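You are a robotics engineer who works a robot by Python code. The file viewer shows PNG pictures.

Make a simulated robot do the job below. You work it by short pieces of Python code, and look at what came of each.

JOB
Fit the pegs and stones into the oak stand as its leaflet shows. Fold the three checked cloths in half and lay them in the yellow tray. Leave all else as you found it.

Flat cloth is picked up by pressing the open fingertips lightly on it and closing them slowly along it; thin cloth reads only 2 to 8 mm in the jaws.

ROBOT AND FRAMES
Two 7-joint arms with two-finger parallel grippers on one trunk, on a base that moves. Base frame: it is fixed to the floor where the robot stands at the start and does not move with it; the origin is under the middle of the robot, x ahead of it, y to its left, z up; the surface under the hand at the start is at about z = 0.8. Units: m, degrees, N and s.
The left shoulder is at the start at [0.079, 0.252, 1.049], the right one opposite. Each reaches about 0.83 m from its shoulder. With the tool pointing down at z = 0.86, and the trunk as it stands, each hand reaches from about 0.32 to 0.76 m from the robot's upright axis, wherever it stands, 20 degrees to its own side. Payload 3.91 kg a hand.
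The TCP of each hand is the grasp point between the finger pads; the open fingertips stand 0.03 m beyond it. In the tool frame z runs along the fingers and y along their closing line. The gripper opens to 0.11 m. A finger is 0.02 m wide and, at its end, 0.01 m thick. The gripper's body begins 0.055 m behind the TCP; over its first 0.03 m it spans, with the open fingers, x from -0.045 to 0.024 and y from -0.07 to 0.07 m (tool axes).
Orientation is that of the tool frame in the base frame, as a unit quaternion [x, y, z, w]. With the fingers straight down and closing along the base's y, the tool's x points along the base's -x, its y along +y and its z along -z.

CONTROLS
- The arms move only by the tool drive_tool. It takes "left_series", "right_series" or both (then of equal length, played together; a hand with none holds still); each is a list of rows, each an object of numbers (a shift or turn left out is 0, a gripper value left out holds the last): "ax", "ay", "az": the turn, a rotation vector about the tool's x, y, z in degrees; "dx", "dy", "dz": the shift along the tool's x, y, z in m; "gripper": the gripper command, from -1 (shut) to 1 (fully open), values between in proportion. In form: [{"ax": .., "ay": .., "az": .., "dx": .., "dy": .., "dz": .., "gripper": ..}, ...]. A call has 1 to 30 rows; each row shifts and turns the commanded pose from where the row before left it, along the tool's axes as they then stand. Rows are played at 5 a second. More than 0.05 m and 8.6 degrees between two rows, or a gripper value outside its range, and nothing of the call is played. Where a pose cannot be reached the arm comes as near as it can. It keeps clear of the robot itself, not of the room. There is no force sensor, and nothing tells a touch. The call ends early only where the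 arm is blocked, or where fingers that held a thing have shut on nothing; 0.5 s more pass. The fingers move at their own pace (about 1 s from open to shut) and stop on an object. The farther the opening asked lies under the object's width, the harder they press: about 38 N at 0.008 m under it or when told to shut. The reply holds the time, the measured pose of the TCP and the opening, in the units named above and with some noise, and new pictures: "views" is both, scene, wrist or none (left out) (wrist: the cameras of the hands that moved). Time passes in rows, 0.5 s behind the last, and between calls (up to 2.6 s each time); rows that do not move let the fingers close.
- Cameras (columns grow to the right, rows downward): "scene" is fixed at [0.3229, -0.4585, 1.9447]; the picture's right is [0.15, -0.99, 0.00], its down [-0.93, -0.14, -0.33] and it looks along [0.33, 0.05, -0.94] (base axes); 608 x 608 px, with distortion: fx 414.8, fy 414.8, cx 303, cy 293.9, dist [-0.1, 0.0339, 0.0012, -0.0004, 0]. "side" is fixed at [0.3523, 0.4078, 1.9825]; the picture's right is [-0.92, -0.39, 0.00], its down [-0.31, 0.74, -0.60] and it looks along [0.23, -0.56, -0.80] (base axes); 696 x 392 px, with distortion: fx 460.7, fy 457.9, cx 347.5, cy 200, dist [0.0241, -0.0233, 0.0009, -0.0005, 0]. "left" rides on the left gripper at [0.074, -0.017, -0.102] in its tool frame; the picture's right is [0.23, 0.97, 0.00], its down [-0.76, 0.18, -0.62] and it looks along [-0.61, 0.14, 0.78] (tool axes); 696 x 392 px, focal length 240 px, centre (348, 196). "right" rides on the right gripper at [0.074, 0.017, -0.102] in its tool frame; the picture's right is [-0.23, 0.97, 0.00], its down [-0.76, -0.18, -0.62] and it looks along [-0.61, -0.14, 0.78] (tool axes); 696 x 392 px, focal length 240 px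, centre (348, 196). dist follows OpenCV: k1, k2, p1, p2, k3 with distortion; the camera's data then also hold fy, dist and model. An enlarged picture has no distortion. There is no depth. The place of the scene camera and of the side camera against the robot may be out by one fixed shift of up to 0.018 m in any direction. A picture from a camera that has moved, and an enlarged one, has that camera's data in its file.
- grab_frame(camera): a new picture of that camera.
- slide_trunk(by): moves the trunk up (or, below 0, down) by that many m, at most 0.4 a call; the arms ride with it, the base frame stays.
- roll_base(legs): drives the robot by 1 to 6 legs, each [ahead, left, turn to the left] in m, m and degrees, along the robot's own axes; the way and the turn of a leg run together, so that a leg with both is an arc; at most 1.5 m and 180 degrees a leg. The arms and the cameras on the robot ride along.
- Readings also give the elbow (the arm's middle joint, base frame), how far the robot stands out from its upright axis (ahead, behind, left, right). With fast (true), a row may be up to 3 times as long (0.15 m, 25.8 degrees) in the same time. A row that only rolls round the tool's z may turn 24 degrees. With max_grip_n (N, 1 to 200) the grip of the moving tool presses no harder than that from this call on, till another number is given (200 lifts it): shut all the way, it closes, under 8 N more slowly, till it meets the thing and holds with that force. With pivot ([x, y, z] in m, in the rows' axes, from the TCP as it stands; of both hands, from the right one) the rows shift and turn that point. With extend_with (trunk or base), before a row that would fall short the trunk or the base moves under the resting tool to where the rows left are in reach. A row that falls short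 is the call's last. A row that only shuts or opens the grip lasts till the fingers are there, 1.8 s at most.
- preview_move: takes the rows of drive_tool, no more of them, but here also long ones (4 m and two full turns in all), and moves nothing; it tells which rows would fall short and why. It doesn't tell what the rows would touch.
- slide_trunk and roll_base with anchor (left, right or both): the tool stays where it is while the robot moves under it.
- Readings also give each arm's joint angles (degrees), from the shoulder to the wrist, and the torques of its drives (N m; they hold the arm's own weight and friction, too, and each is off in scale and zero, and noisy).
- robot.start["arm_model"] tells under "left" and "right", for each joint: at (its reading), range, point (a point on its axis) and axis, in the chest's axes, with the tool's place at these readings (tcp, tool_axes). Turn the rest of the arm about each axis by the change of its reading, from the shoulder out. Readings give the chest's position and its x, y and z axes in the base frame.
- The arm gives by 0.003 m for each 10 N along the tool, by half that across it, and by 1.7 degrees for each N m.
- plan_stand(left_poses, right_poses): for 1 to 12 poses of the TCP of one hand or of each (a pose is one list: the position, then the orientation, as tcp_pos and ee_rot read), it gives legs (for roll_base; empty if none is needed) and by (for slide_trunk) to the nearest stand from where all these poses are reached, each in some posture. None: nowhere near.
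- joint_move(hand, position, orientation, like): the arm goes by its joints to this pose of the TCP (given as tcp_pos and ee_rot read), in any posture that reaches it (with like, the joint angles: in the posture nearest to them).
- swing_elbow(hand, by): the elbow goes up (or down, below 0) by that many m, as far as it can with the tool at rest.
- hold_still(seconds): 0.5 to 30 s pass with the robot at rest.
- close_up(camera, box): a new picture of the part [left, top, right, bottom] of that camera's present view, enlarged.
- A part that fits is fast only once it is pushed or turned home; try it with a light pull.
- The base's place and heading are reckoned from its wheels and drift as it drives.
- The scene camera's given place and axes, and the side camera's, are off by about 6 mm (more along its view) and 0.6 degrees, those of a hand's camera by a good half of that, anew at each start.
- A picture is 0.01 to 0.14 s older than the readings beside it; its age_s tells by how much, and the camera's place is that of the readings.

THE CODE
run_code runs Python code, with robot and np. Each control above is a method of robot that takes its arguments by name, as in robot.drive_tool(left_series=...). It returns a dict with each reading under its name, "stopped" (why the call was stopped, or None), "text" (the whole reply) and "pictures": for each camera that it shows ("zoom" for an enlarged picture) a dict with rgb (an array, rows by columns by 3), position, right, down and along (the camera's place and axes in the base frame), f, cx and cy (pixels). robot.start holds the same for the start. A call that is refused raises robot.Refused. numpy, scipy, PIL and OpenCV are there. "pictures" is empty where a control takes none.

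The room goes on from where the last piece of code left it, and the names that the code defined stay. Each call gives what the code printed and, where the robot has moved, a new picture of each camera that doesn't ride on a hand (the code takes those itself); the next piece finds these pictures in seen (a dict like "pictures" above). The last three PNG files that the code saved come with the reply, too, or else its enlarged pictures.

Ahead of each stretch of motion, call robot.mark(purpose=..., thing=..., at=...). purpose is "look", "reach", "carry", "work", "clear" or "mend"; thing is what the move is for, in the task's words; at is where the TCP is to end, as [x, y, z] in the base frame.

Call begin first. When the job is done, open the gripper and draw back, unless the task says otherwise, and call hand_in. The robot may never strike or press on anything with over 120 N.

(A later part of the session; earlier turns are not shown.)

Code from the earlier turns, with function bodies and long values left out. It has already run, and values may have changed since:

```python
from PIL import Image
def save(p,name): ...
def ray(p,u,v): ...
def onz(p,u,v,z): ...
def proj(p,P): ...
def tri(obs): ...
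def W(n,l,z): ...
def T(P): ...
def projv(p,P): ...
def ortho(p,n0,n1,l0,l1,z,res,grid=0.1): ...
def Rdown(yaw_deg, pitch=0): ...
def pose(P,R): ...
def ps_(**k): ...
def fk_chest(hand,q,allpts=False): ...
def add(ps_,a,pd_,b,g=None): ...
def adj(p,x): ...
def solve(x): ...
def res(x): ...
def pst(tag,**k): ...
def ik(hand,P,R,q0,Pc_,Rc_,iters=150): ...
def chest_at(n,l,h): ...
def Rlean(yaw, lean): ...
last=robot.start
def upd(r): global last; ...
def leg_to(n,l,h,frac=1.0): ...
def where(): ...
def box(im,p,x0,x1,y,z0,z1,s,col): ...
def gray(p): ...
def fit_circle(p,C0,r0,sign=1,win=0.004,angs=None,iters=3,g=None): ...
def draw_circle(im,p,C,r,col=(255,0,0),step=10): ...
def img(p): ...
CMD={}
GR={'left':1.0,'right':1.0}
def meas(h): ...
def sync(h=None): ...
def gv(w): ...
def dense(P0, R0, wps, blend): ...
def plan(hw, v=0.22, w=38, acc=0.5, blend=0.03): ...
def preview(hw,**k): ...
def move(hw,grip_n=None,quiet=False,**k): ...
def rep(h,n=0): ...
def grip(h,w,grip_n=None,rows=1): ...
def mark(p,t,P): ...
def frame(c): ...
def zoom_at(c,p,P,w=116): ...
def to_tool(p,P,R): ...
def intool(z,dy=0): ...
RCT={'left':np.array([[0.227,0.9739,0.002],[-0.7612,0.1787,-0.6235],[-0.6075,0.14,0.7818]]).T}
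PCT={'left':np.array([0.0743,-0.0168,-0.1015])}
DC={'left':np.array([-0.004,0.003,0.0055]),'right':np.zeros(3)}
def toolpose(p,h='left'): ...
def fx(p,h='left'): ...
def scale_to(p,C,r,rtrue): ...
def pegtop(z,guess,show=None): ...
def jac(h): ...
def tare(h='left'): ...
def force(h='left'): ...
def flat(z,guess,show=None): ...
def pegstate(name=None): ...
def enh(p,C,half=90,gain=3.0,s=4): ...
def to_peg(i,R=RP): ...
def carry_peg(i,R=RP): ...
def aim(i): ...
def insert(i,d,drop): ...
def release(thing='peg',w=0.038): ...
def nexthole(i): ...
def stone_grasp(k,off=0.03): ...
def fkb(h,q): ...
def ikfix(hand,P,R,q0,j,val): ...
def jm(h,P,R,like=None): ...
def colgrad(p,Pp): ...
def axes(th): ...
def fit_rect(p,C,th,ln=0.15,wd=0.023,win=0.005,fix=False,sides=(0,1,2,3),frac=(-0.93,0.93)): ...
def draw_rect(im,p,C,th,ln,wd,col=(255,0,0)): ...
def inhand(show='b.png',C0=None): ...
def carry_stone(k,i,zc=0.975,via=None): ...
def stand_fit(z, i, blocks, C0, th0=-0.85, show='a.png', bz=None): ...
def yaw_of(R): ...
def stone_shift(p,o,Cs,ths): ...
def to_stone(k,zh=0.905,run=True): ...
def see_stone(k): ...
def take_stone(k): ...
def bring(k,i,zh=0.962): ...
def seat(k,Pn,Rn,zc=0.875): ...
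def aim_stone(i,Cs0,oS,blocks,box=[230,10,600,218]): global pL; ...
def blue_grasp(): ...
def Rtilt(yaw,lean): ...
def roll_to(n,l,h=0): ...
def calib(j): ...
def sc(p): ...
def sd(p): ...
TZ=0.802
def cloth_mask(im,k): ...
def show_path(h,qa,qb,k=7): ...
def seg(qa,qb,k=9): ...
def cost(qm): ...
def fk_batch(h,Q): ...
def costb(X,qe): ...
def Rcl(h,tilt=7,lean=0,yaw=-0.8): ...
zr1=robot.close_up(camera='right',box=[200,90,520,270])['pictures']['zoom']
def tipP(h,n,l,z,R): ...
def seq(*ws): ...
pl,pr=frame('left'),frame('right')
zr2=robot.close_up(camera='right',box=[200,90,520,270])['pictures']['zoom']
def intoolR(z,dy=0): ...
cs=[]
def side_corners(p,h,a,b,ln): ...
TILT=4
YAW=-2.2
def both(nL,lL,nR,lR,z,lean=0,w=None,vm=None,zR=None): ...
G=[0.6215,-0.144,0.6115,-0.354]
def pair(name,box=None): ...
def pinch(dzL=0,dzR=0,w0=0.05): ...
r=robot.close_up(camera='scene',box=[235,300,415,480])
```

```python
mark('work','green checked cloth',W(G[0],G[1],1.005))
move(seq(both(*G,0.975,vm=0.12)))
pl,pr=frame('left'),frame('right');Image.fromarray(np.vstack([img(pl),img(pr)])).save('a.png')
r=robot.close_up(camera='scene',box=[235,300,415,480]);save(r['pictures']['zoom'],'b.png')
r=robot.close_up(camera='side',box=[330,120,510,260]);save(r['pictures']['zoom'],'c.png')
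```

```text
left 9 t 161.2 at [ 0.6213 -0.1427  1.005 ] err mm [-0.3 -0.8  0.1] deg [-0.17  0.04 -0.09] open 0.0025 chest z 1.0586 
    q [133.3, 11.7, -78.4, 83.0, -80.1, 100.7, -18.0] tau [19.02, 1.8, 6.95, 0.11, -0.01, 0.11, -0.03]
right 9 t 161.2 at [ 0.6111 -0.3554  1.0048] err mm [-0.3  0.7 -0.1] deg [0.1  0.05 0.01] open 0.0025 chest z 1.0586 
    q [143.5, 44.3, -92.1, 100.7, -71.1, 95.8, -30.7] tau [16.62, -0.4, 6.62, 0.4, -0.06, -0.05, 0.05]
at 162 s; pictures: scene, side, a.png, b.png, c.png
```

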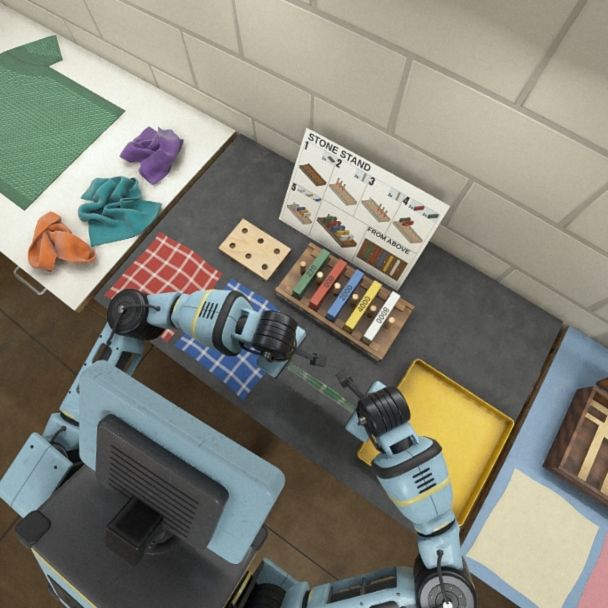

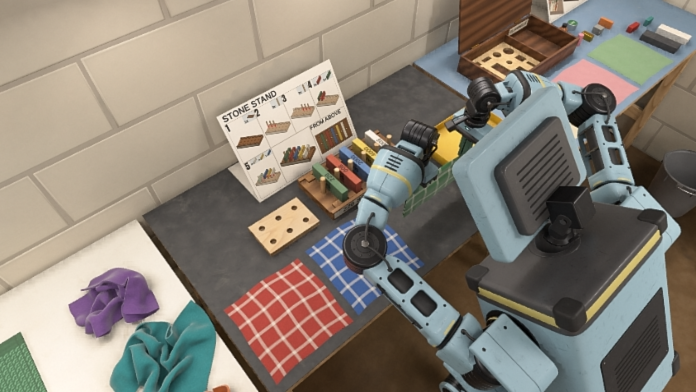

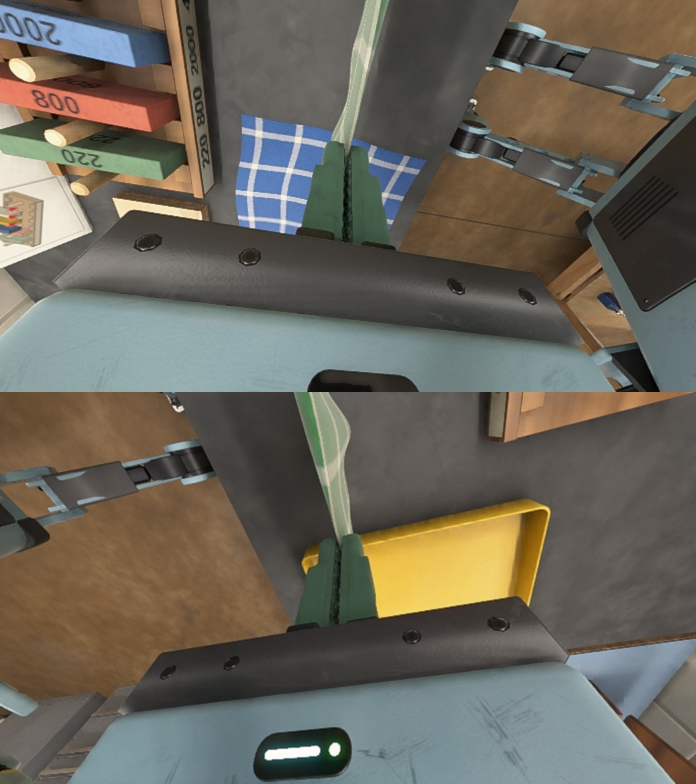

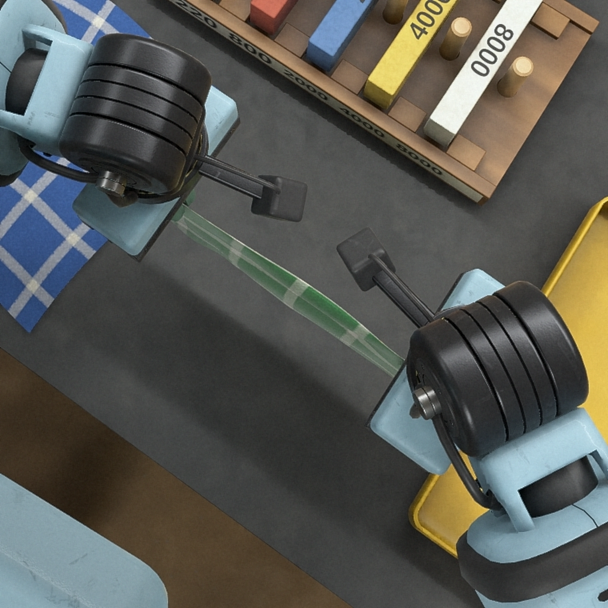

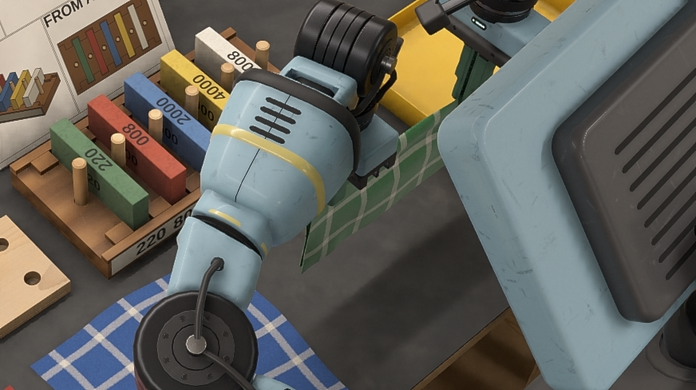

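```python
mark('carry','green checked cloth',W(0.595,-0.455,0.84))
r=roll_to(0.125,-0.458,0.5)
pl,pr=frame('left'),frame('right');Image.fromarray(np.vstack([img(pl),img(pr)])).save('a.png')
RZ=0.839
Image.fromarray(np.hstack([ortho(fx(pl),0.48,0.88,-0.56,-0.34,RZ,0.0005,0.02),ortho(fx(pr,'right'),0.48,0.88,-0.76,-0.54,RZ,0.0005,0.02)])).save('b.png')
```

```text
stopped None
t 165.7 base [ 0.1227 -0.4551] 0.2 chest z 1.0587
  left [ 0.64   -0.4505  1.0045] open 0.0025 q [133.3, 11.8, -78.4, 83.1, -80.1, 100.7, -18.0] elbow [ 0.5266 -0.1609  1.1121]
  right [ 0.6321 -0.6636  1.0048] open 0.0025 q [143.5, 44.4, -92.1, 100.6, -71.2, 95.8, -30.7] elbow [ 0.4448 -0.9158  1.137 ]
  cmd err left [ 1.7 -3.7 -0.4]
  cmd err right [ 1.5 -2.6 -0.1]
at 166 s; pictures: scene, side, a.png, b.png
```

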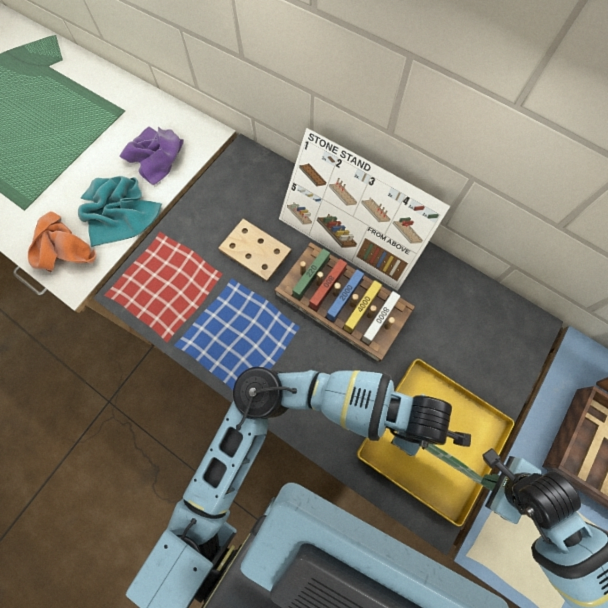

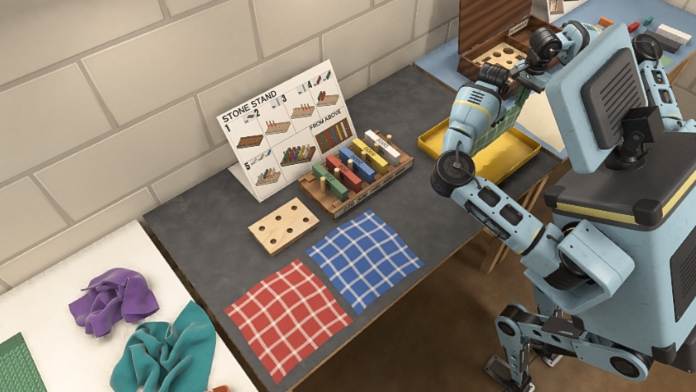

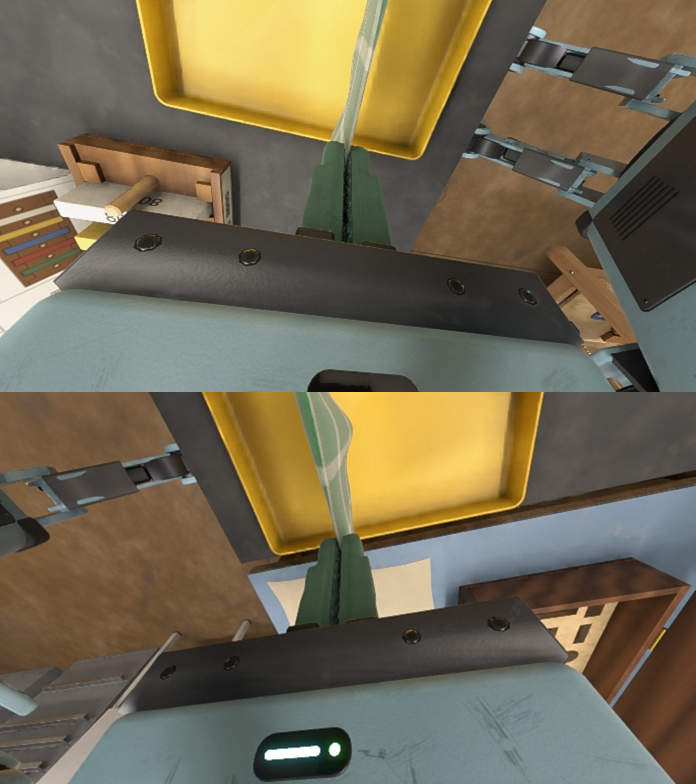

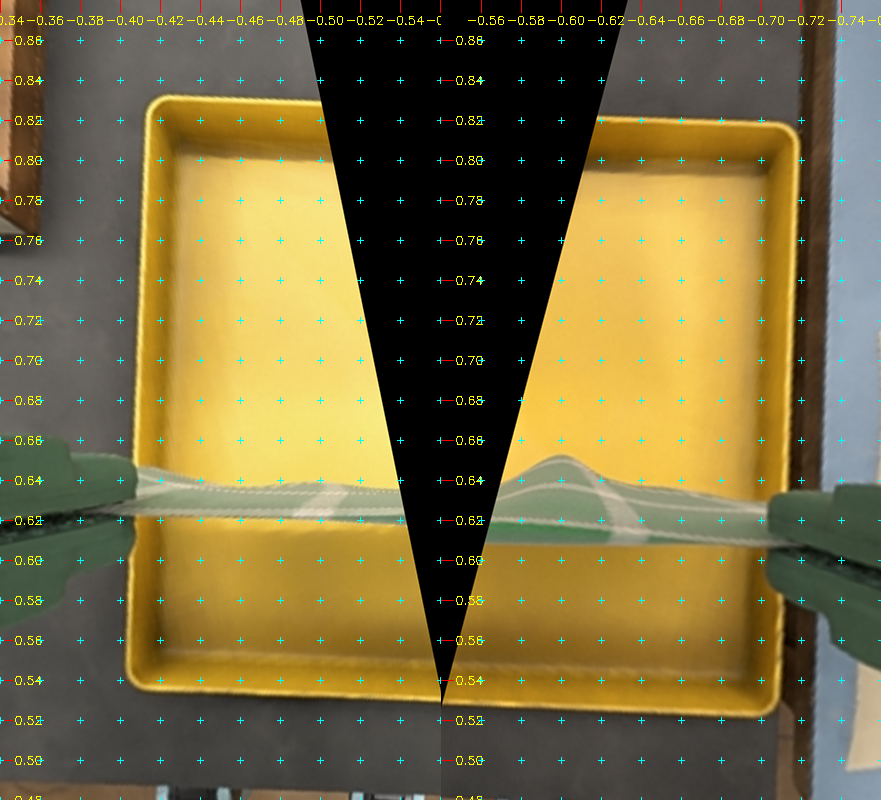

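```python
sync()
def tips(): return {h:CMD[h][0]+0.03*CMD[h][1][:,2] for h in CMD}
tp=tips();SP=np.linalg.norm(tp['left']-tp['right']);print('spacing',SP)
TO=W(0.529,-0.556,0);TA=-2.1;FZ=0.803
def tray_wp(u,h_,lean,w=None,vm=None):
    a,b=axes(TA);ex=(vm,) if vm else();o={}
    for h,s_ in(('left',1),('right',-1)):
        R=Rcl(h,TILT,lean,TA);o[h]=(TO+b*u+a*s_*SP/2+[0,0,FZ+h_+(0.001 if s_>0 else-0.001)]-0.03*R[:,2],R,w)+ex
    return o
lay=seq(tray_wp(0.20,0.165,0,vm=0.12),tray_wp(0.215,0.13,3,vm=0.08),tray_wp(0.149,0.088,10,vm=0.07),tray_wp(0.062,0.013,30,vm=0.07))
preview(lay,blend=0.02,acc=0.25)
```

```text
spacing 0.2090311261315781
22 rows: every row is in reach
at 166 s; pictures: scene, side
```

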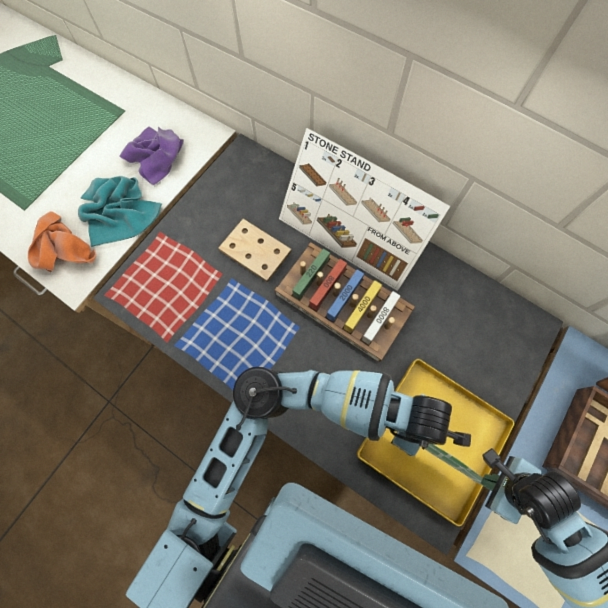

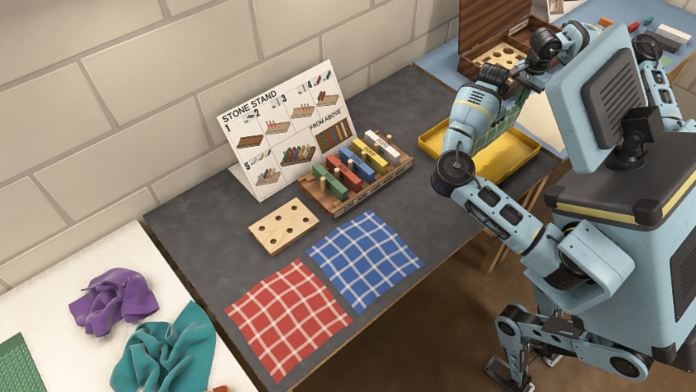

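```python
mark('carry','green checked cloth',lay['left'][-1][0])
move(lay,blend=0.02,acc=0.25)
pl,pr=frame('left'),frame('right');Image.fromarray(np.vstack([img(pl),img(pr)])).save('a.png')
r=robot.close_up(camera='scene',box=[345,350,525,530]);save(r['pictures']['zoom'],'b.png')
r=robot.close_up(camera='side',box=[400,90,570,200]);save(r['pictures']['zoom'],'c.png')
```

```text
left 22 t 171.1 at [ 0.5798 -0.4513  0.8434] err mm [-0.1 -0.1  0.5] deg [-0.08  0.14 -0.08] open 0.0025 chest z 1.0588 
    q [122.8, 17.2, -97.1, 120.6, -124.0, 86.3, 12.8] tau [15.93, 0.53, 7.35, 0.69, -0.32, 0.2, -0.1]
right 22 t 171.1 at [ 0.5721 -0.6643  0.8403] err mm [-0.  -0.1 -0.6] deg [0.22 0.09 0.21] open 0.0023 chest z 1.0588 
    q [127.5, 57.8, -104.6, 139.2, -127.0, 75.0, -0.9] tau [12.5, 0.86, 5.65, 2.27, -0.4, 0.08, 0.0]
at 171 s; pictures: scene, side, a.png, b.png, c.png
```

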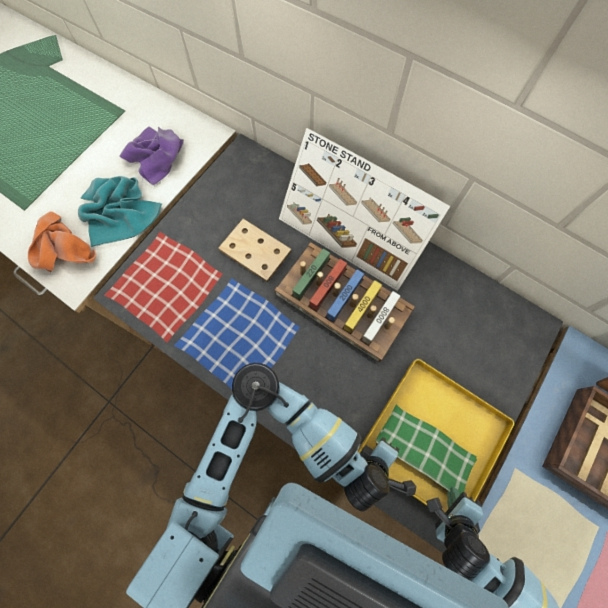

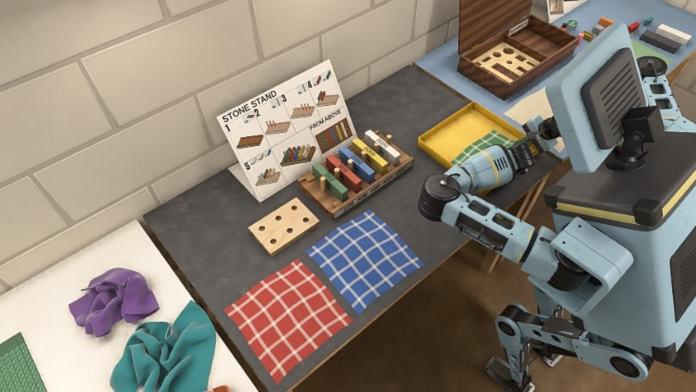

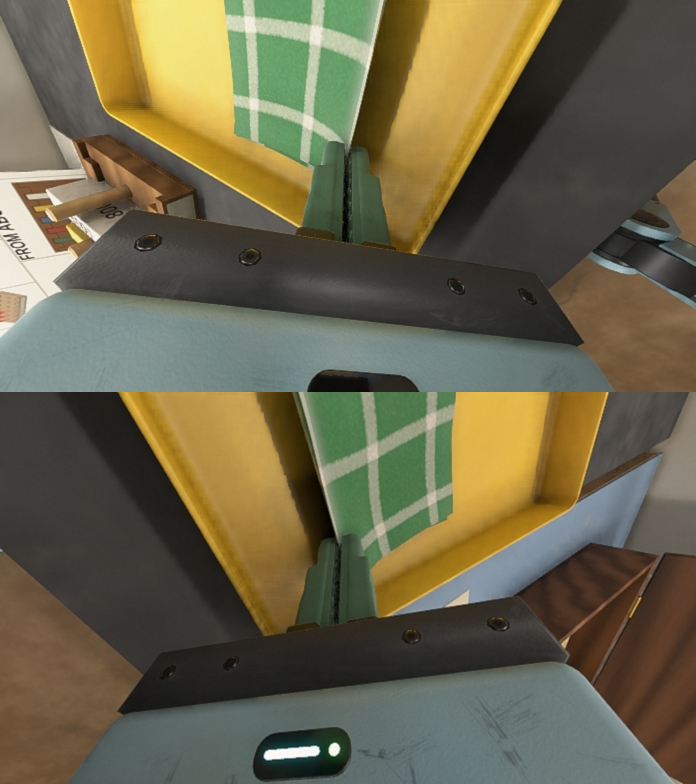

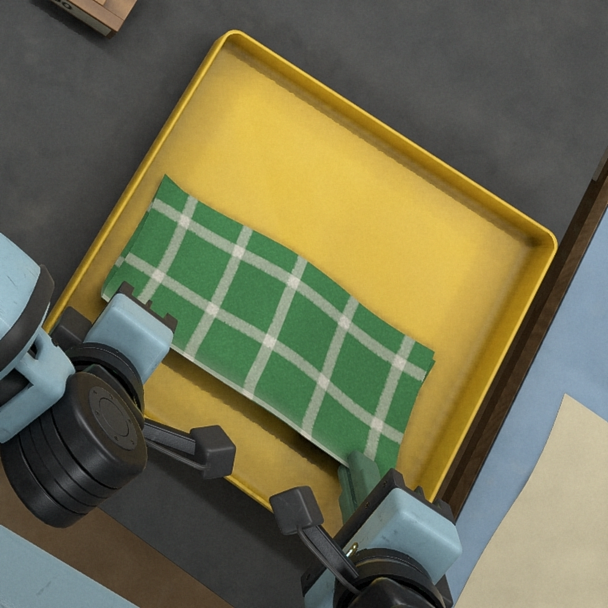

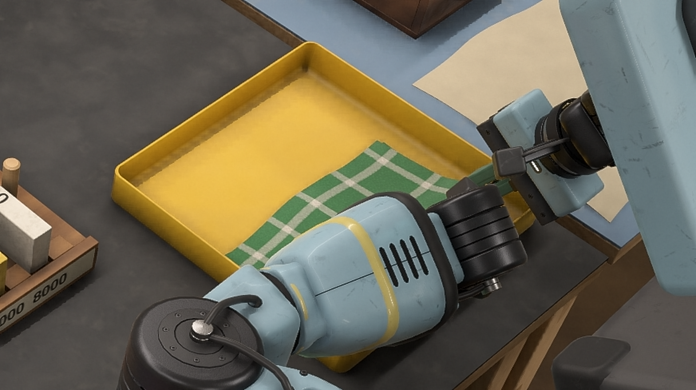

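```python
def let_go(u,h0,thing,uend=0.10):
    up=seq(tray_wp(u-0.014,h0+0.036,28,vm=0.06),tray_wp(uend,0.105,0,w=0.05))
    o=plan(up,blend=0.015);t=robot.preview_move(**{h+'_series':o[h][0] for h in o})['text'];print(t)
    mark('clear',thing,up['left'][-1][0])
    grip(['left','right'],0.02)
    move(up,blend=0.015)
    pl,pr=frame('left'),frame('right');Image.fromarray(np.vstack([img(pl),img(pr)])).save('a.png')
    z=robot.close_up(camera='scene',box=[345,350,525,530])['pictures']['zoom'];save(z,'b.png')
let_go(0.062,0.013,'green checked cloth')
```

```text
every row is in reach
left 0 t 172.1 at [ 0.5799 -0.4513  0.8434] err mm [ 0.  -0.1  0.5] deg [-0.04  0.3  -0.09] open 0.0203 chest z 1.0588 
    q [122.7, 17.2, -97.1, 120.5, -124.0, 86.3, 12.8] tau [15.85, 0.16, 8.08, 0.91, -0.43, 0.04, -0.03]
right 0 t 172.1 at [ 0.5721 -0.6641  0.8413] err mm [-0.   0.1  0.4] deg [0.22 0.09 0.21] open 0.0203 chest z 1.0588 
    q [127.6, 57.8, -104.5, 139.2, -126.7, 75.1, -1.0] tau [12.26, 0.59, 5.78, 2.88, -0.48, -0.08, 0.08]
left 9 t 174.5 at [ 0.6323 -0.4527  0.9391] err mm [-0.6  0.4  0.2] deg [-0.    0.01  0.06] open 0.0503 chest z 1.0589 
    q [127.3, 13.3, -81.7, 88.8, -84.9, 95.4, -15.8] tau [18.68, 1.18, 7.35, 0.08, 0.01, -0.22, -0.02]
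right 9 t 174.5 at [ 0.6248 -0.6665  0.9375] err mm [-0.3 -0.3  0.6] deg [-0.02  0.24  0.07] open 0.0505 chest z 1.0589 
    q [137.5, 47.2, -94.9, 106.6, -76.9, 89.3, -28.6] tau [16.58, 0.21, 6.93, 1.22, -0.05, -0.15, 0.1]
at 175 s; pictures: scene, side, a.png, b.png
```

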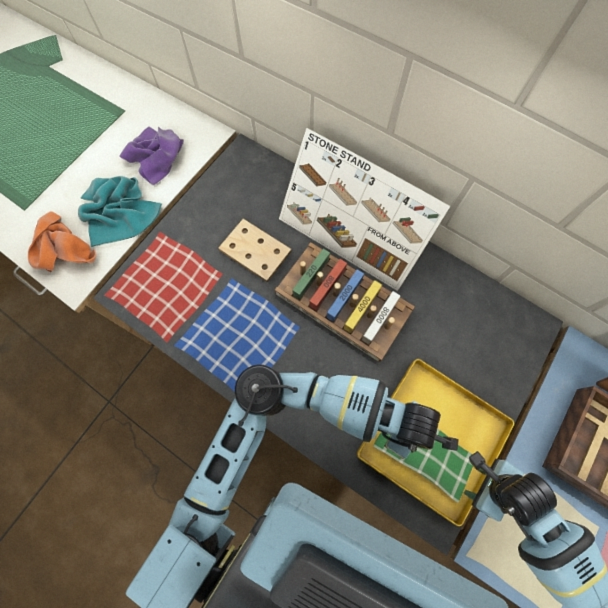

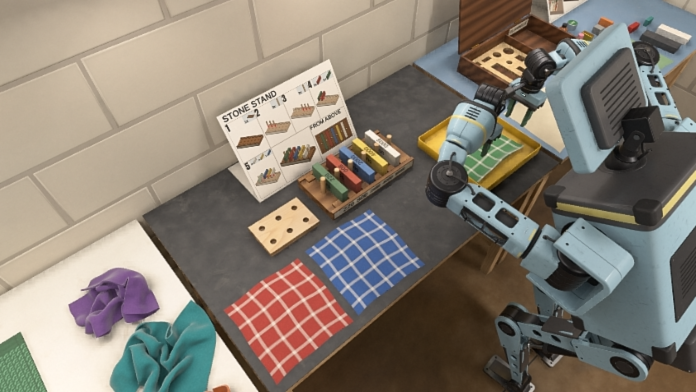

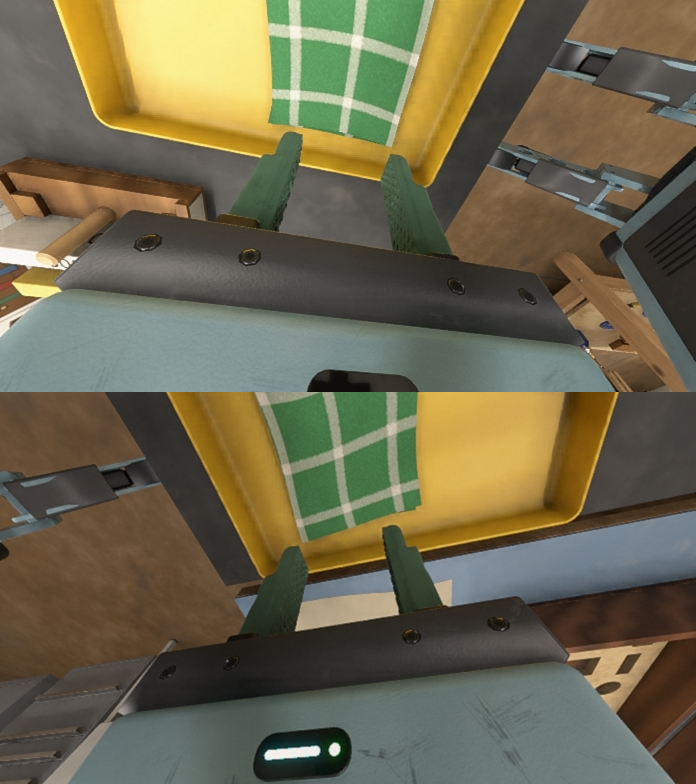

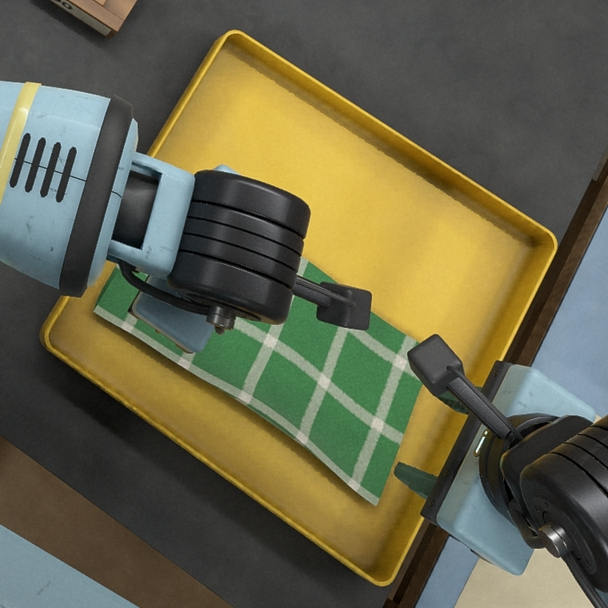

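```python
mark('reach','blue checked cloth',W(0.625,0.13,0.83))
r=roll_to(0.115,0.131,0.2);sync()
pl,pr=frame('left'),frame('right');Image.fromarray(np.vstack([img(pl),img(pr)])).save('a.png')
TZ=0.80
Image.fromarray(np.hstack([ortho(fx(pl),0.46,0.78,0.02,0.20,TZ,0.0004,0.02),ortho(fx(pr,'right'),0.46,0.78,-0.14,0.04,TZ,0.0004,0.02)])).save('b.png')
zt=robot.close_up(camera='scene',box=[345,350,525,530])['pictures']['zoom']
Image.fromarray(ortho(sc(zt),0.5,0.86,-0.72,-0.36,0.805,0.0005,0.02)).save('c.png')
```

```text
stopped None
t 179.9 base [0.1125 0.1225] -0.3 chest z 1.0589
  left [0.6233 0.1189 0.939 ] open 0.0503 q [127.3, 13.3, -81.8, 88.9, -84.9, 95.4, -15.7] elbow [0.5239 0.4189 1.0769]
  right [ 0.6149 -0.0937  0.9376] open 0.0505 q [137.5, 47.1, -95.0, 106.6, -77.0, 89.2, -28.5] elbow [ 0.4318 -0.3555  1.1068]
  cmd err left [ 0.6 -1.2  0.1]
  cmd err right [ 1.9 -0.8  0.7]
at 180 s; pictures: scene, side, a.png, b.png, c.png
```

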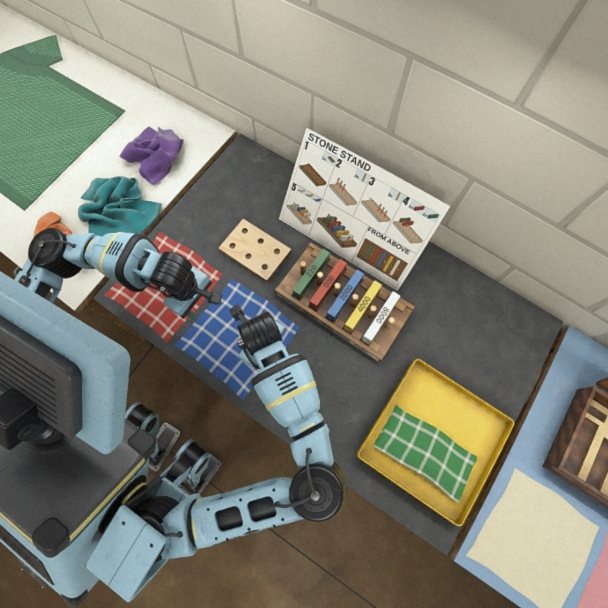

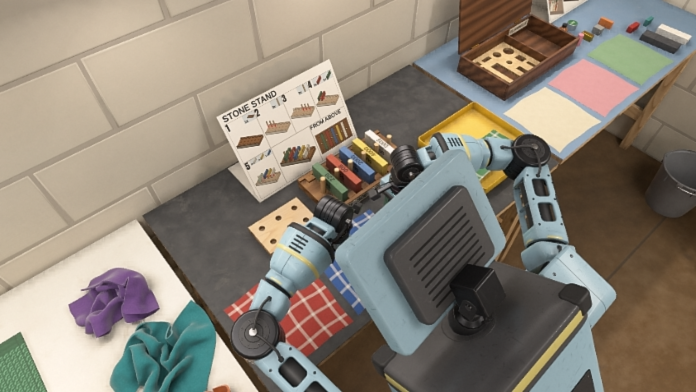

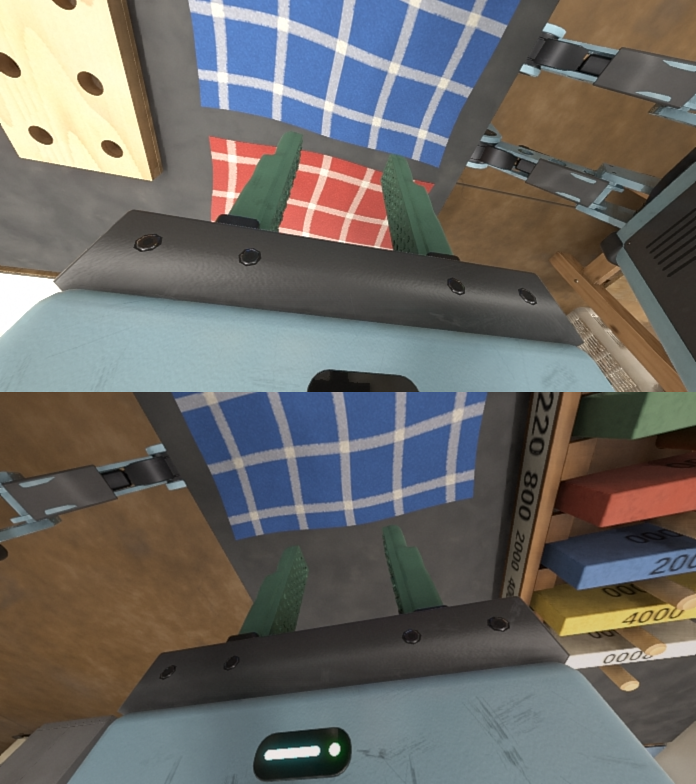

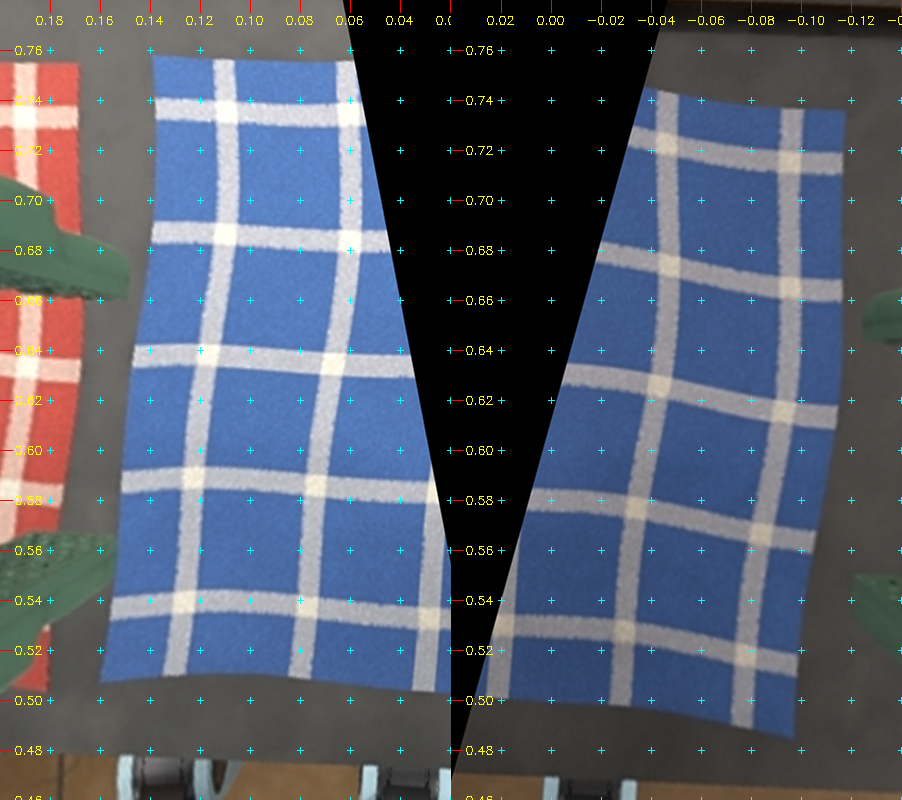

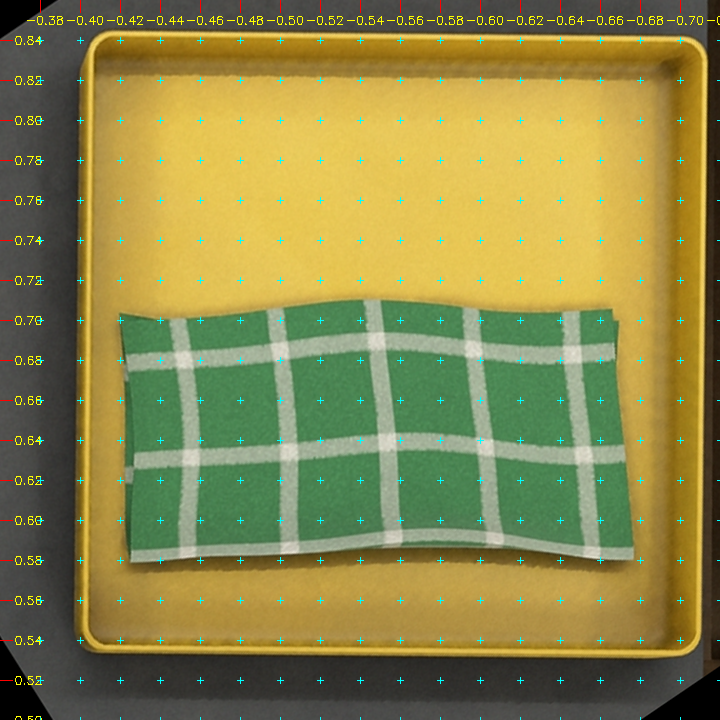

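```python
def pick_cloth(G,yaw,thing):
    global YAW
    YAW=yaw;tare('left');tare('right')
    mark('reach',thing,W(G[0],G[1],0.83))
    move(seq(both(*G,0.825,vm=0.12),both(*G,0.799,zR=0.7973,vm=0.04)),blend=0.01)
    e=[(meas(h)[0]-CMD[h][0])[2] for h in('left','right')];print('lag',e,force('left'),force('right'))
    if min(e)<0.0008 or max(e)>0.006: return False
    mark('work',thing,CMD['left'][0])
    pinch(*[ (x-0.0025 if abs(x-0.0025)>0.0008 else 0) for x in e])
    pair('a.png',[170,40,530,243])
    return min(last['left_opening'],last['right_opening'])>0.0012
G=[0.633,0.121,0.613,-0.0875]
ok=pick_cloth(G,-5.0,'blue checked cloth');print(ok)
r=robot.close_up(camera='scene',box=[160,255,330,425]);save(r['pictures']['zoom'],'b.png')
```

```text
left 9 t 182.4 at [0.6328 0.1222 0.8314] err mm [-0.4 -0.9  2.5] deg [ 0.06 -0.28  0.04] open 0.0503 chest z 1.0594 
    q [117.9, 14.1, -87.8, 88.4, -93.9, 87.1, -20.5] tau [15.6, -0.76, 6.14, 1.22, 0.09, -0.26, -0.16]
right 9 t 182.4 at [ 0.612  -0.091   0.8295] err mm [-0.8 -1.4  2.3] deg [-0.2   0.06  0.03] open 0.0503 chest z 1.0594 
    q [127.5, 47.0, -100.8, 108.8, -88.0, 78.4, -24.1] tau [14.16, 0.72, 5.99, 1.89, -0.2, -0.49, 0.04]
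lag [np.float64(0.0024730784922052385), np.float64(0.0022730784922052605)] [-0.7 -1.7 -6.9] [ 1.1  1.7 -4.9]
stopped None
left 0 t 186.8 at [0.633  0.1218 0.8314] err mm [-0.2 -1.3  2.5] deg [-0.31 -0.09 -0.06] open 0.0025 chest z 1.0594 
    q [117.7, 14.2, -87.7, 88.5, -93.8, 86.9, -20.7] tau [15.8, 0.85, 5.27, 1.4, 0.16, 0.09, -0.09]
right 0 t 186.8 at [ 0.6129 -0.0907  0.8297] err mm [ 0.1 -1.1  2.5] deg [ 0.07 -0.18  0.09] open 0.0025 chest z 1.0594 
    q [127.3, 47.1, -100.5, 108.7, -87.9, 78.2, -24.4] tau [13.49, 1.09, 4.79, 2.48, 0.16, 0.03, 0.06]
True
at 187 s; pictures: scene, side, a.png, b.png
```

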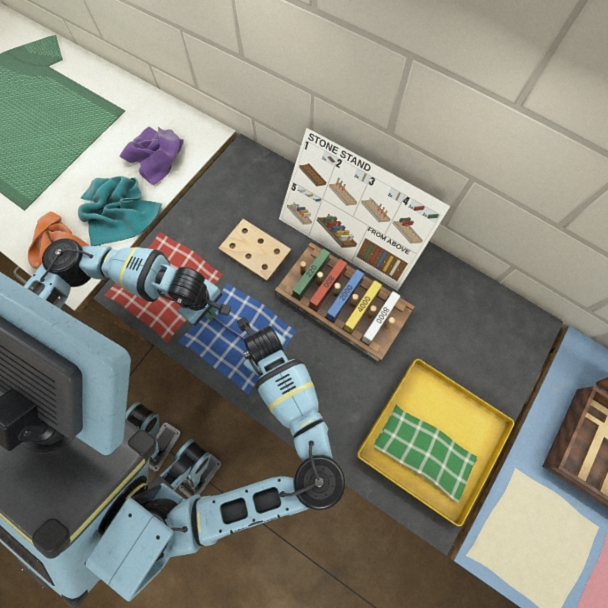

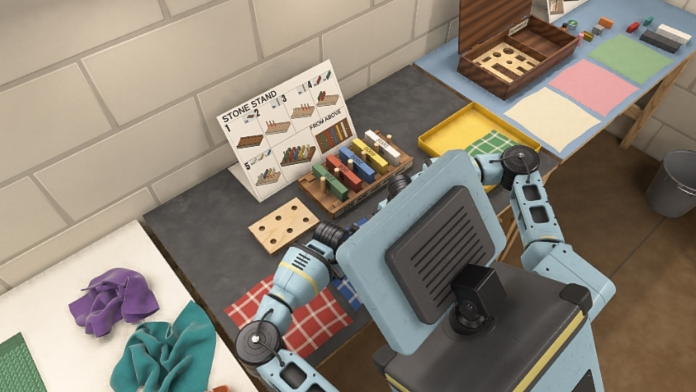

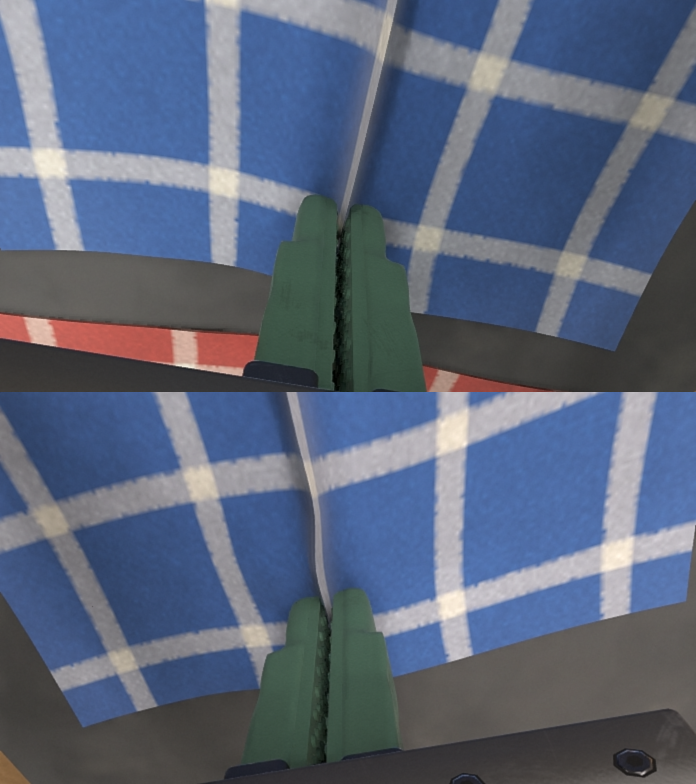

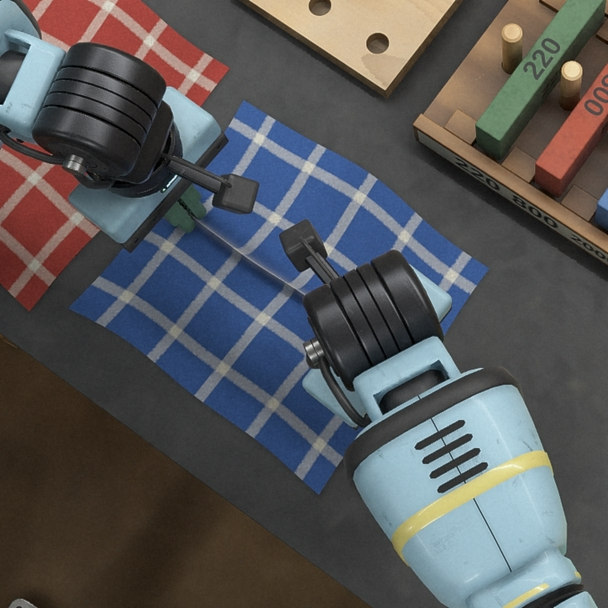

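```python
def lift_and_roll(G,thing,bn,bl):
    global pl,pr
    mark('work',thing,W(G[0],G[1],1.005))
    move(seq(both(*G,0.975,vm=0.12)))
    if min(last['left_opening'],last['right_opening'])<0.0012: print('lost?');return
    mark('carry',thing,W(bn+0.46,-0.455,0.85))
    roll_to(bn,bl,0.2);sync()
    pl,pr=frame('left'),frame('right');Image.fromarray(np.vstack([img(pl),img(pr)])).save('a.png')
    Image.fromarray(np.hstack([ortho(fx(pl),0.48,0.88,-0.56,-0.34,RZ,0.0005,0.02),ortho(fx(pr,'right'),0.48,0.88,-0.76,-0.54,RZ,0.0005,0.02)])).save('b.png')
lift_and_roll(G,'blue checked cloth',0.165,-0.46)
```

```text
left 9 t 189.1 at [0.6323 0.122  1.0052] err mm [-0.8 -1.1  0.3] deg [-0.22  0.22  0.03] open 0.0025 chest z 1.0606 
    q [132.1, 11.8, -77.3, 82.8, -81.0, 101.5, -21.3] tau [18.52, 1.74, 7.36, -0.33, -0.03, -0.04, -0.07]
right 9 t 189.1 at [ 0.6127 -0.0909  1.0042] err mm [-0.1 -1.3 -0.7] deg [ 0.37 -0.01  0.04] open 0.0025 chest z 1.0606 
    q [141.8, 45.3, -90.0, 103.1, -71.8, 96.2, -25.8] tau [16.43, -0.14, 6.69, 0.34, -0.01, 0.15, 0.1]
stopped None
t 195.0 base [ 0.1777 -0.4626] 0.0 chest z 1.0596
  left [ 0.6924 -0.4611  1.0049] open 0.0025 q [132.3, 11.7, -77.3, 82.6, -81.0, 101.5, -21.4] elbow [ 0.5799 -0.1728  1.108 ]
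  right [ 0.6721 -0.6737  1.005 ] open 0.0025 q [143.2, 45.2, -91.4, 103.2, -71.4, 95.7, -25.9] elbow [ 0.4911 -0.9312  1.1358]
  cmd err left [-5.9 -2.2 -0. ]
  cmd err right [-7.  -2.1  0.1]
at 196 s; pictures: scene, side, a.png, b.png
```

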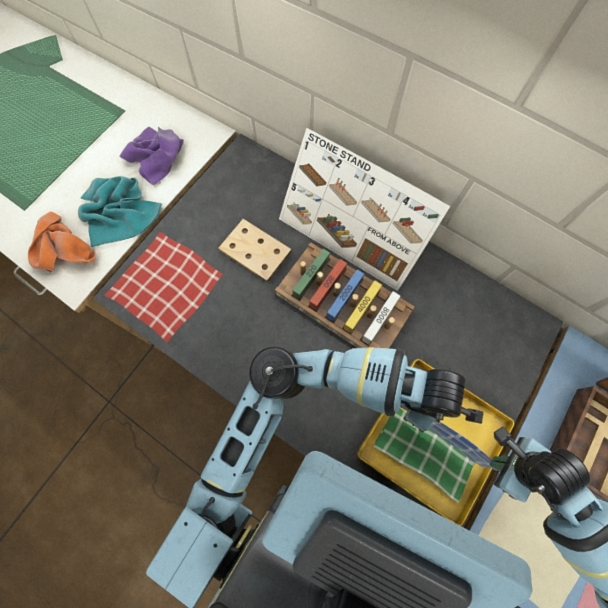

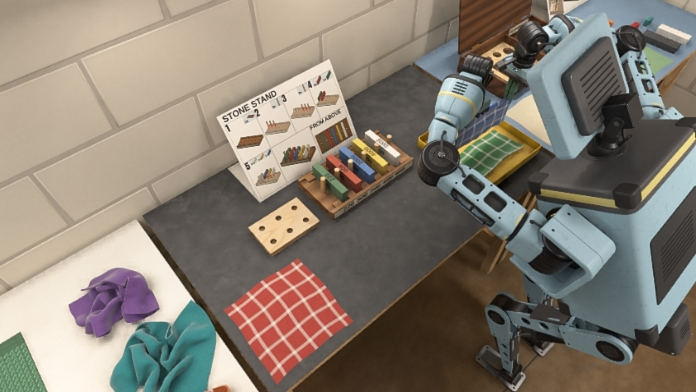

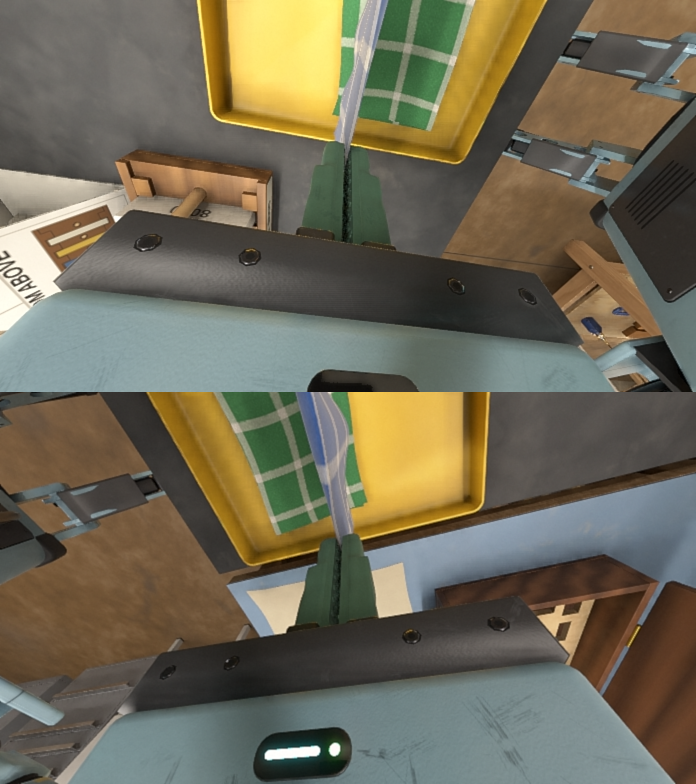

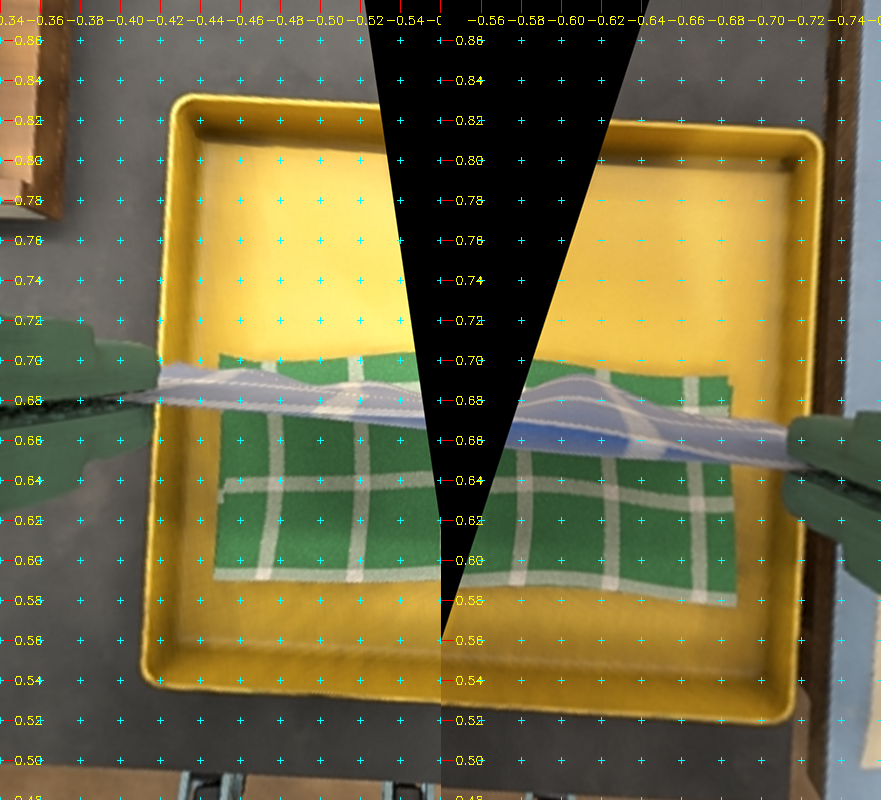

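```python
tp=tips();SP=np.linalg.norm(tp['left']-tp['right']);print('spacing',SP)
TO=W(0.528,-0.563,0);TA=-3.2
lay=seq(tray_wp(0.245,0.16,0,vm=0.12),tray_wp(0.257,0.13,3,vm=0.08),tray_wp(0.193,0.088,10,vm=0.07),tray_wp(0.108,0.020,30,vm=0.07))
o=plan(lay,blend=0.02,acc=0.25);t=robot.preview_move(**{h+'_series':o[h][0] for h in o})['text'];print(t)
if 'every row' in t:
    mark('carry','blue checked cloth',lay['left'][-1][0])
    move(lay,blend=0.02,acc=0.25)
    pl,pr=frame('left'),frame('right');Image.fromarray(np.vstack([img(pl),img(pr)])).save('a.png')
    r=robot.close_up(camera='scene',box=[345,350,525,530]);save(r['pictures']['zoom'],'b.png')
```

```text
spacing 0.20926401314977983
every row is in reach
left 22 t 200.6 at [ 0.6266 -0.462   0.8499] err mm [-0.2 -0.4 -0. ] deg [-0.13  0.04 -0.19] open 0.0025 chest z 1.0591 
    q [121.4, 17.9, -94.8, 121.7, -124.4, 88.1, 11.3] tau [15.48, 1.23, 6.91, 0.69, -0.34, 0.17, -0.14]
right 22 t 200.6 at [ 0.6151 -0.6748  0.8481] err mm [ 0.2 -0.   0.2] deg [ 0.18  0.13 -0.09] open 0.0023 chest z 1.0591 
    q [127.9, 57.6, -103.5, 140.7, -126.0, 77.2, 0.9] tau [12.19, 0.86, 5.58, 2.19, -0.39, 0.24, 0.05]
at 201 s; pictures: scene, side, a.png, b.png
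```

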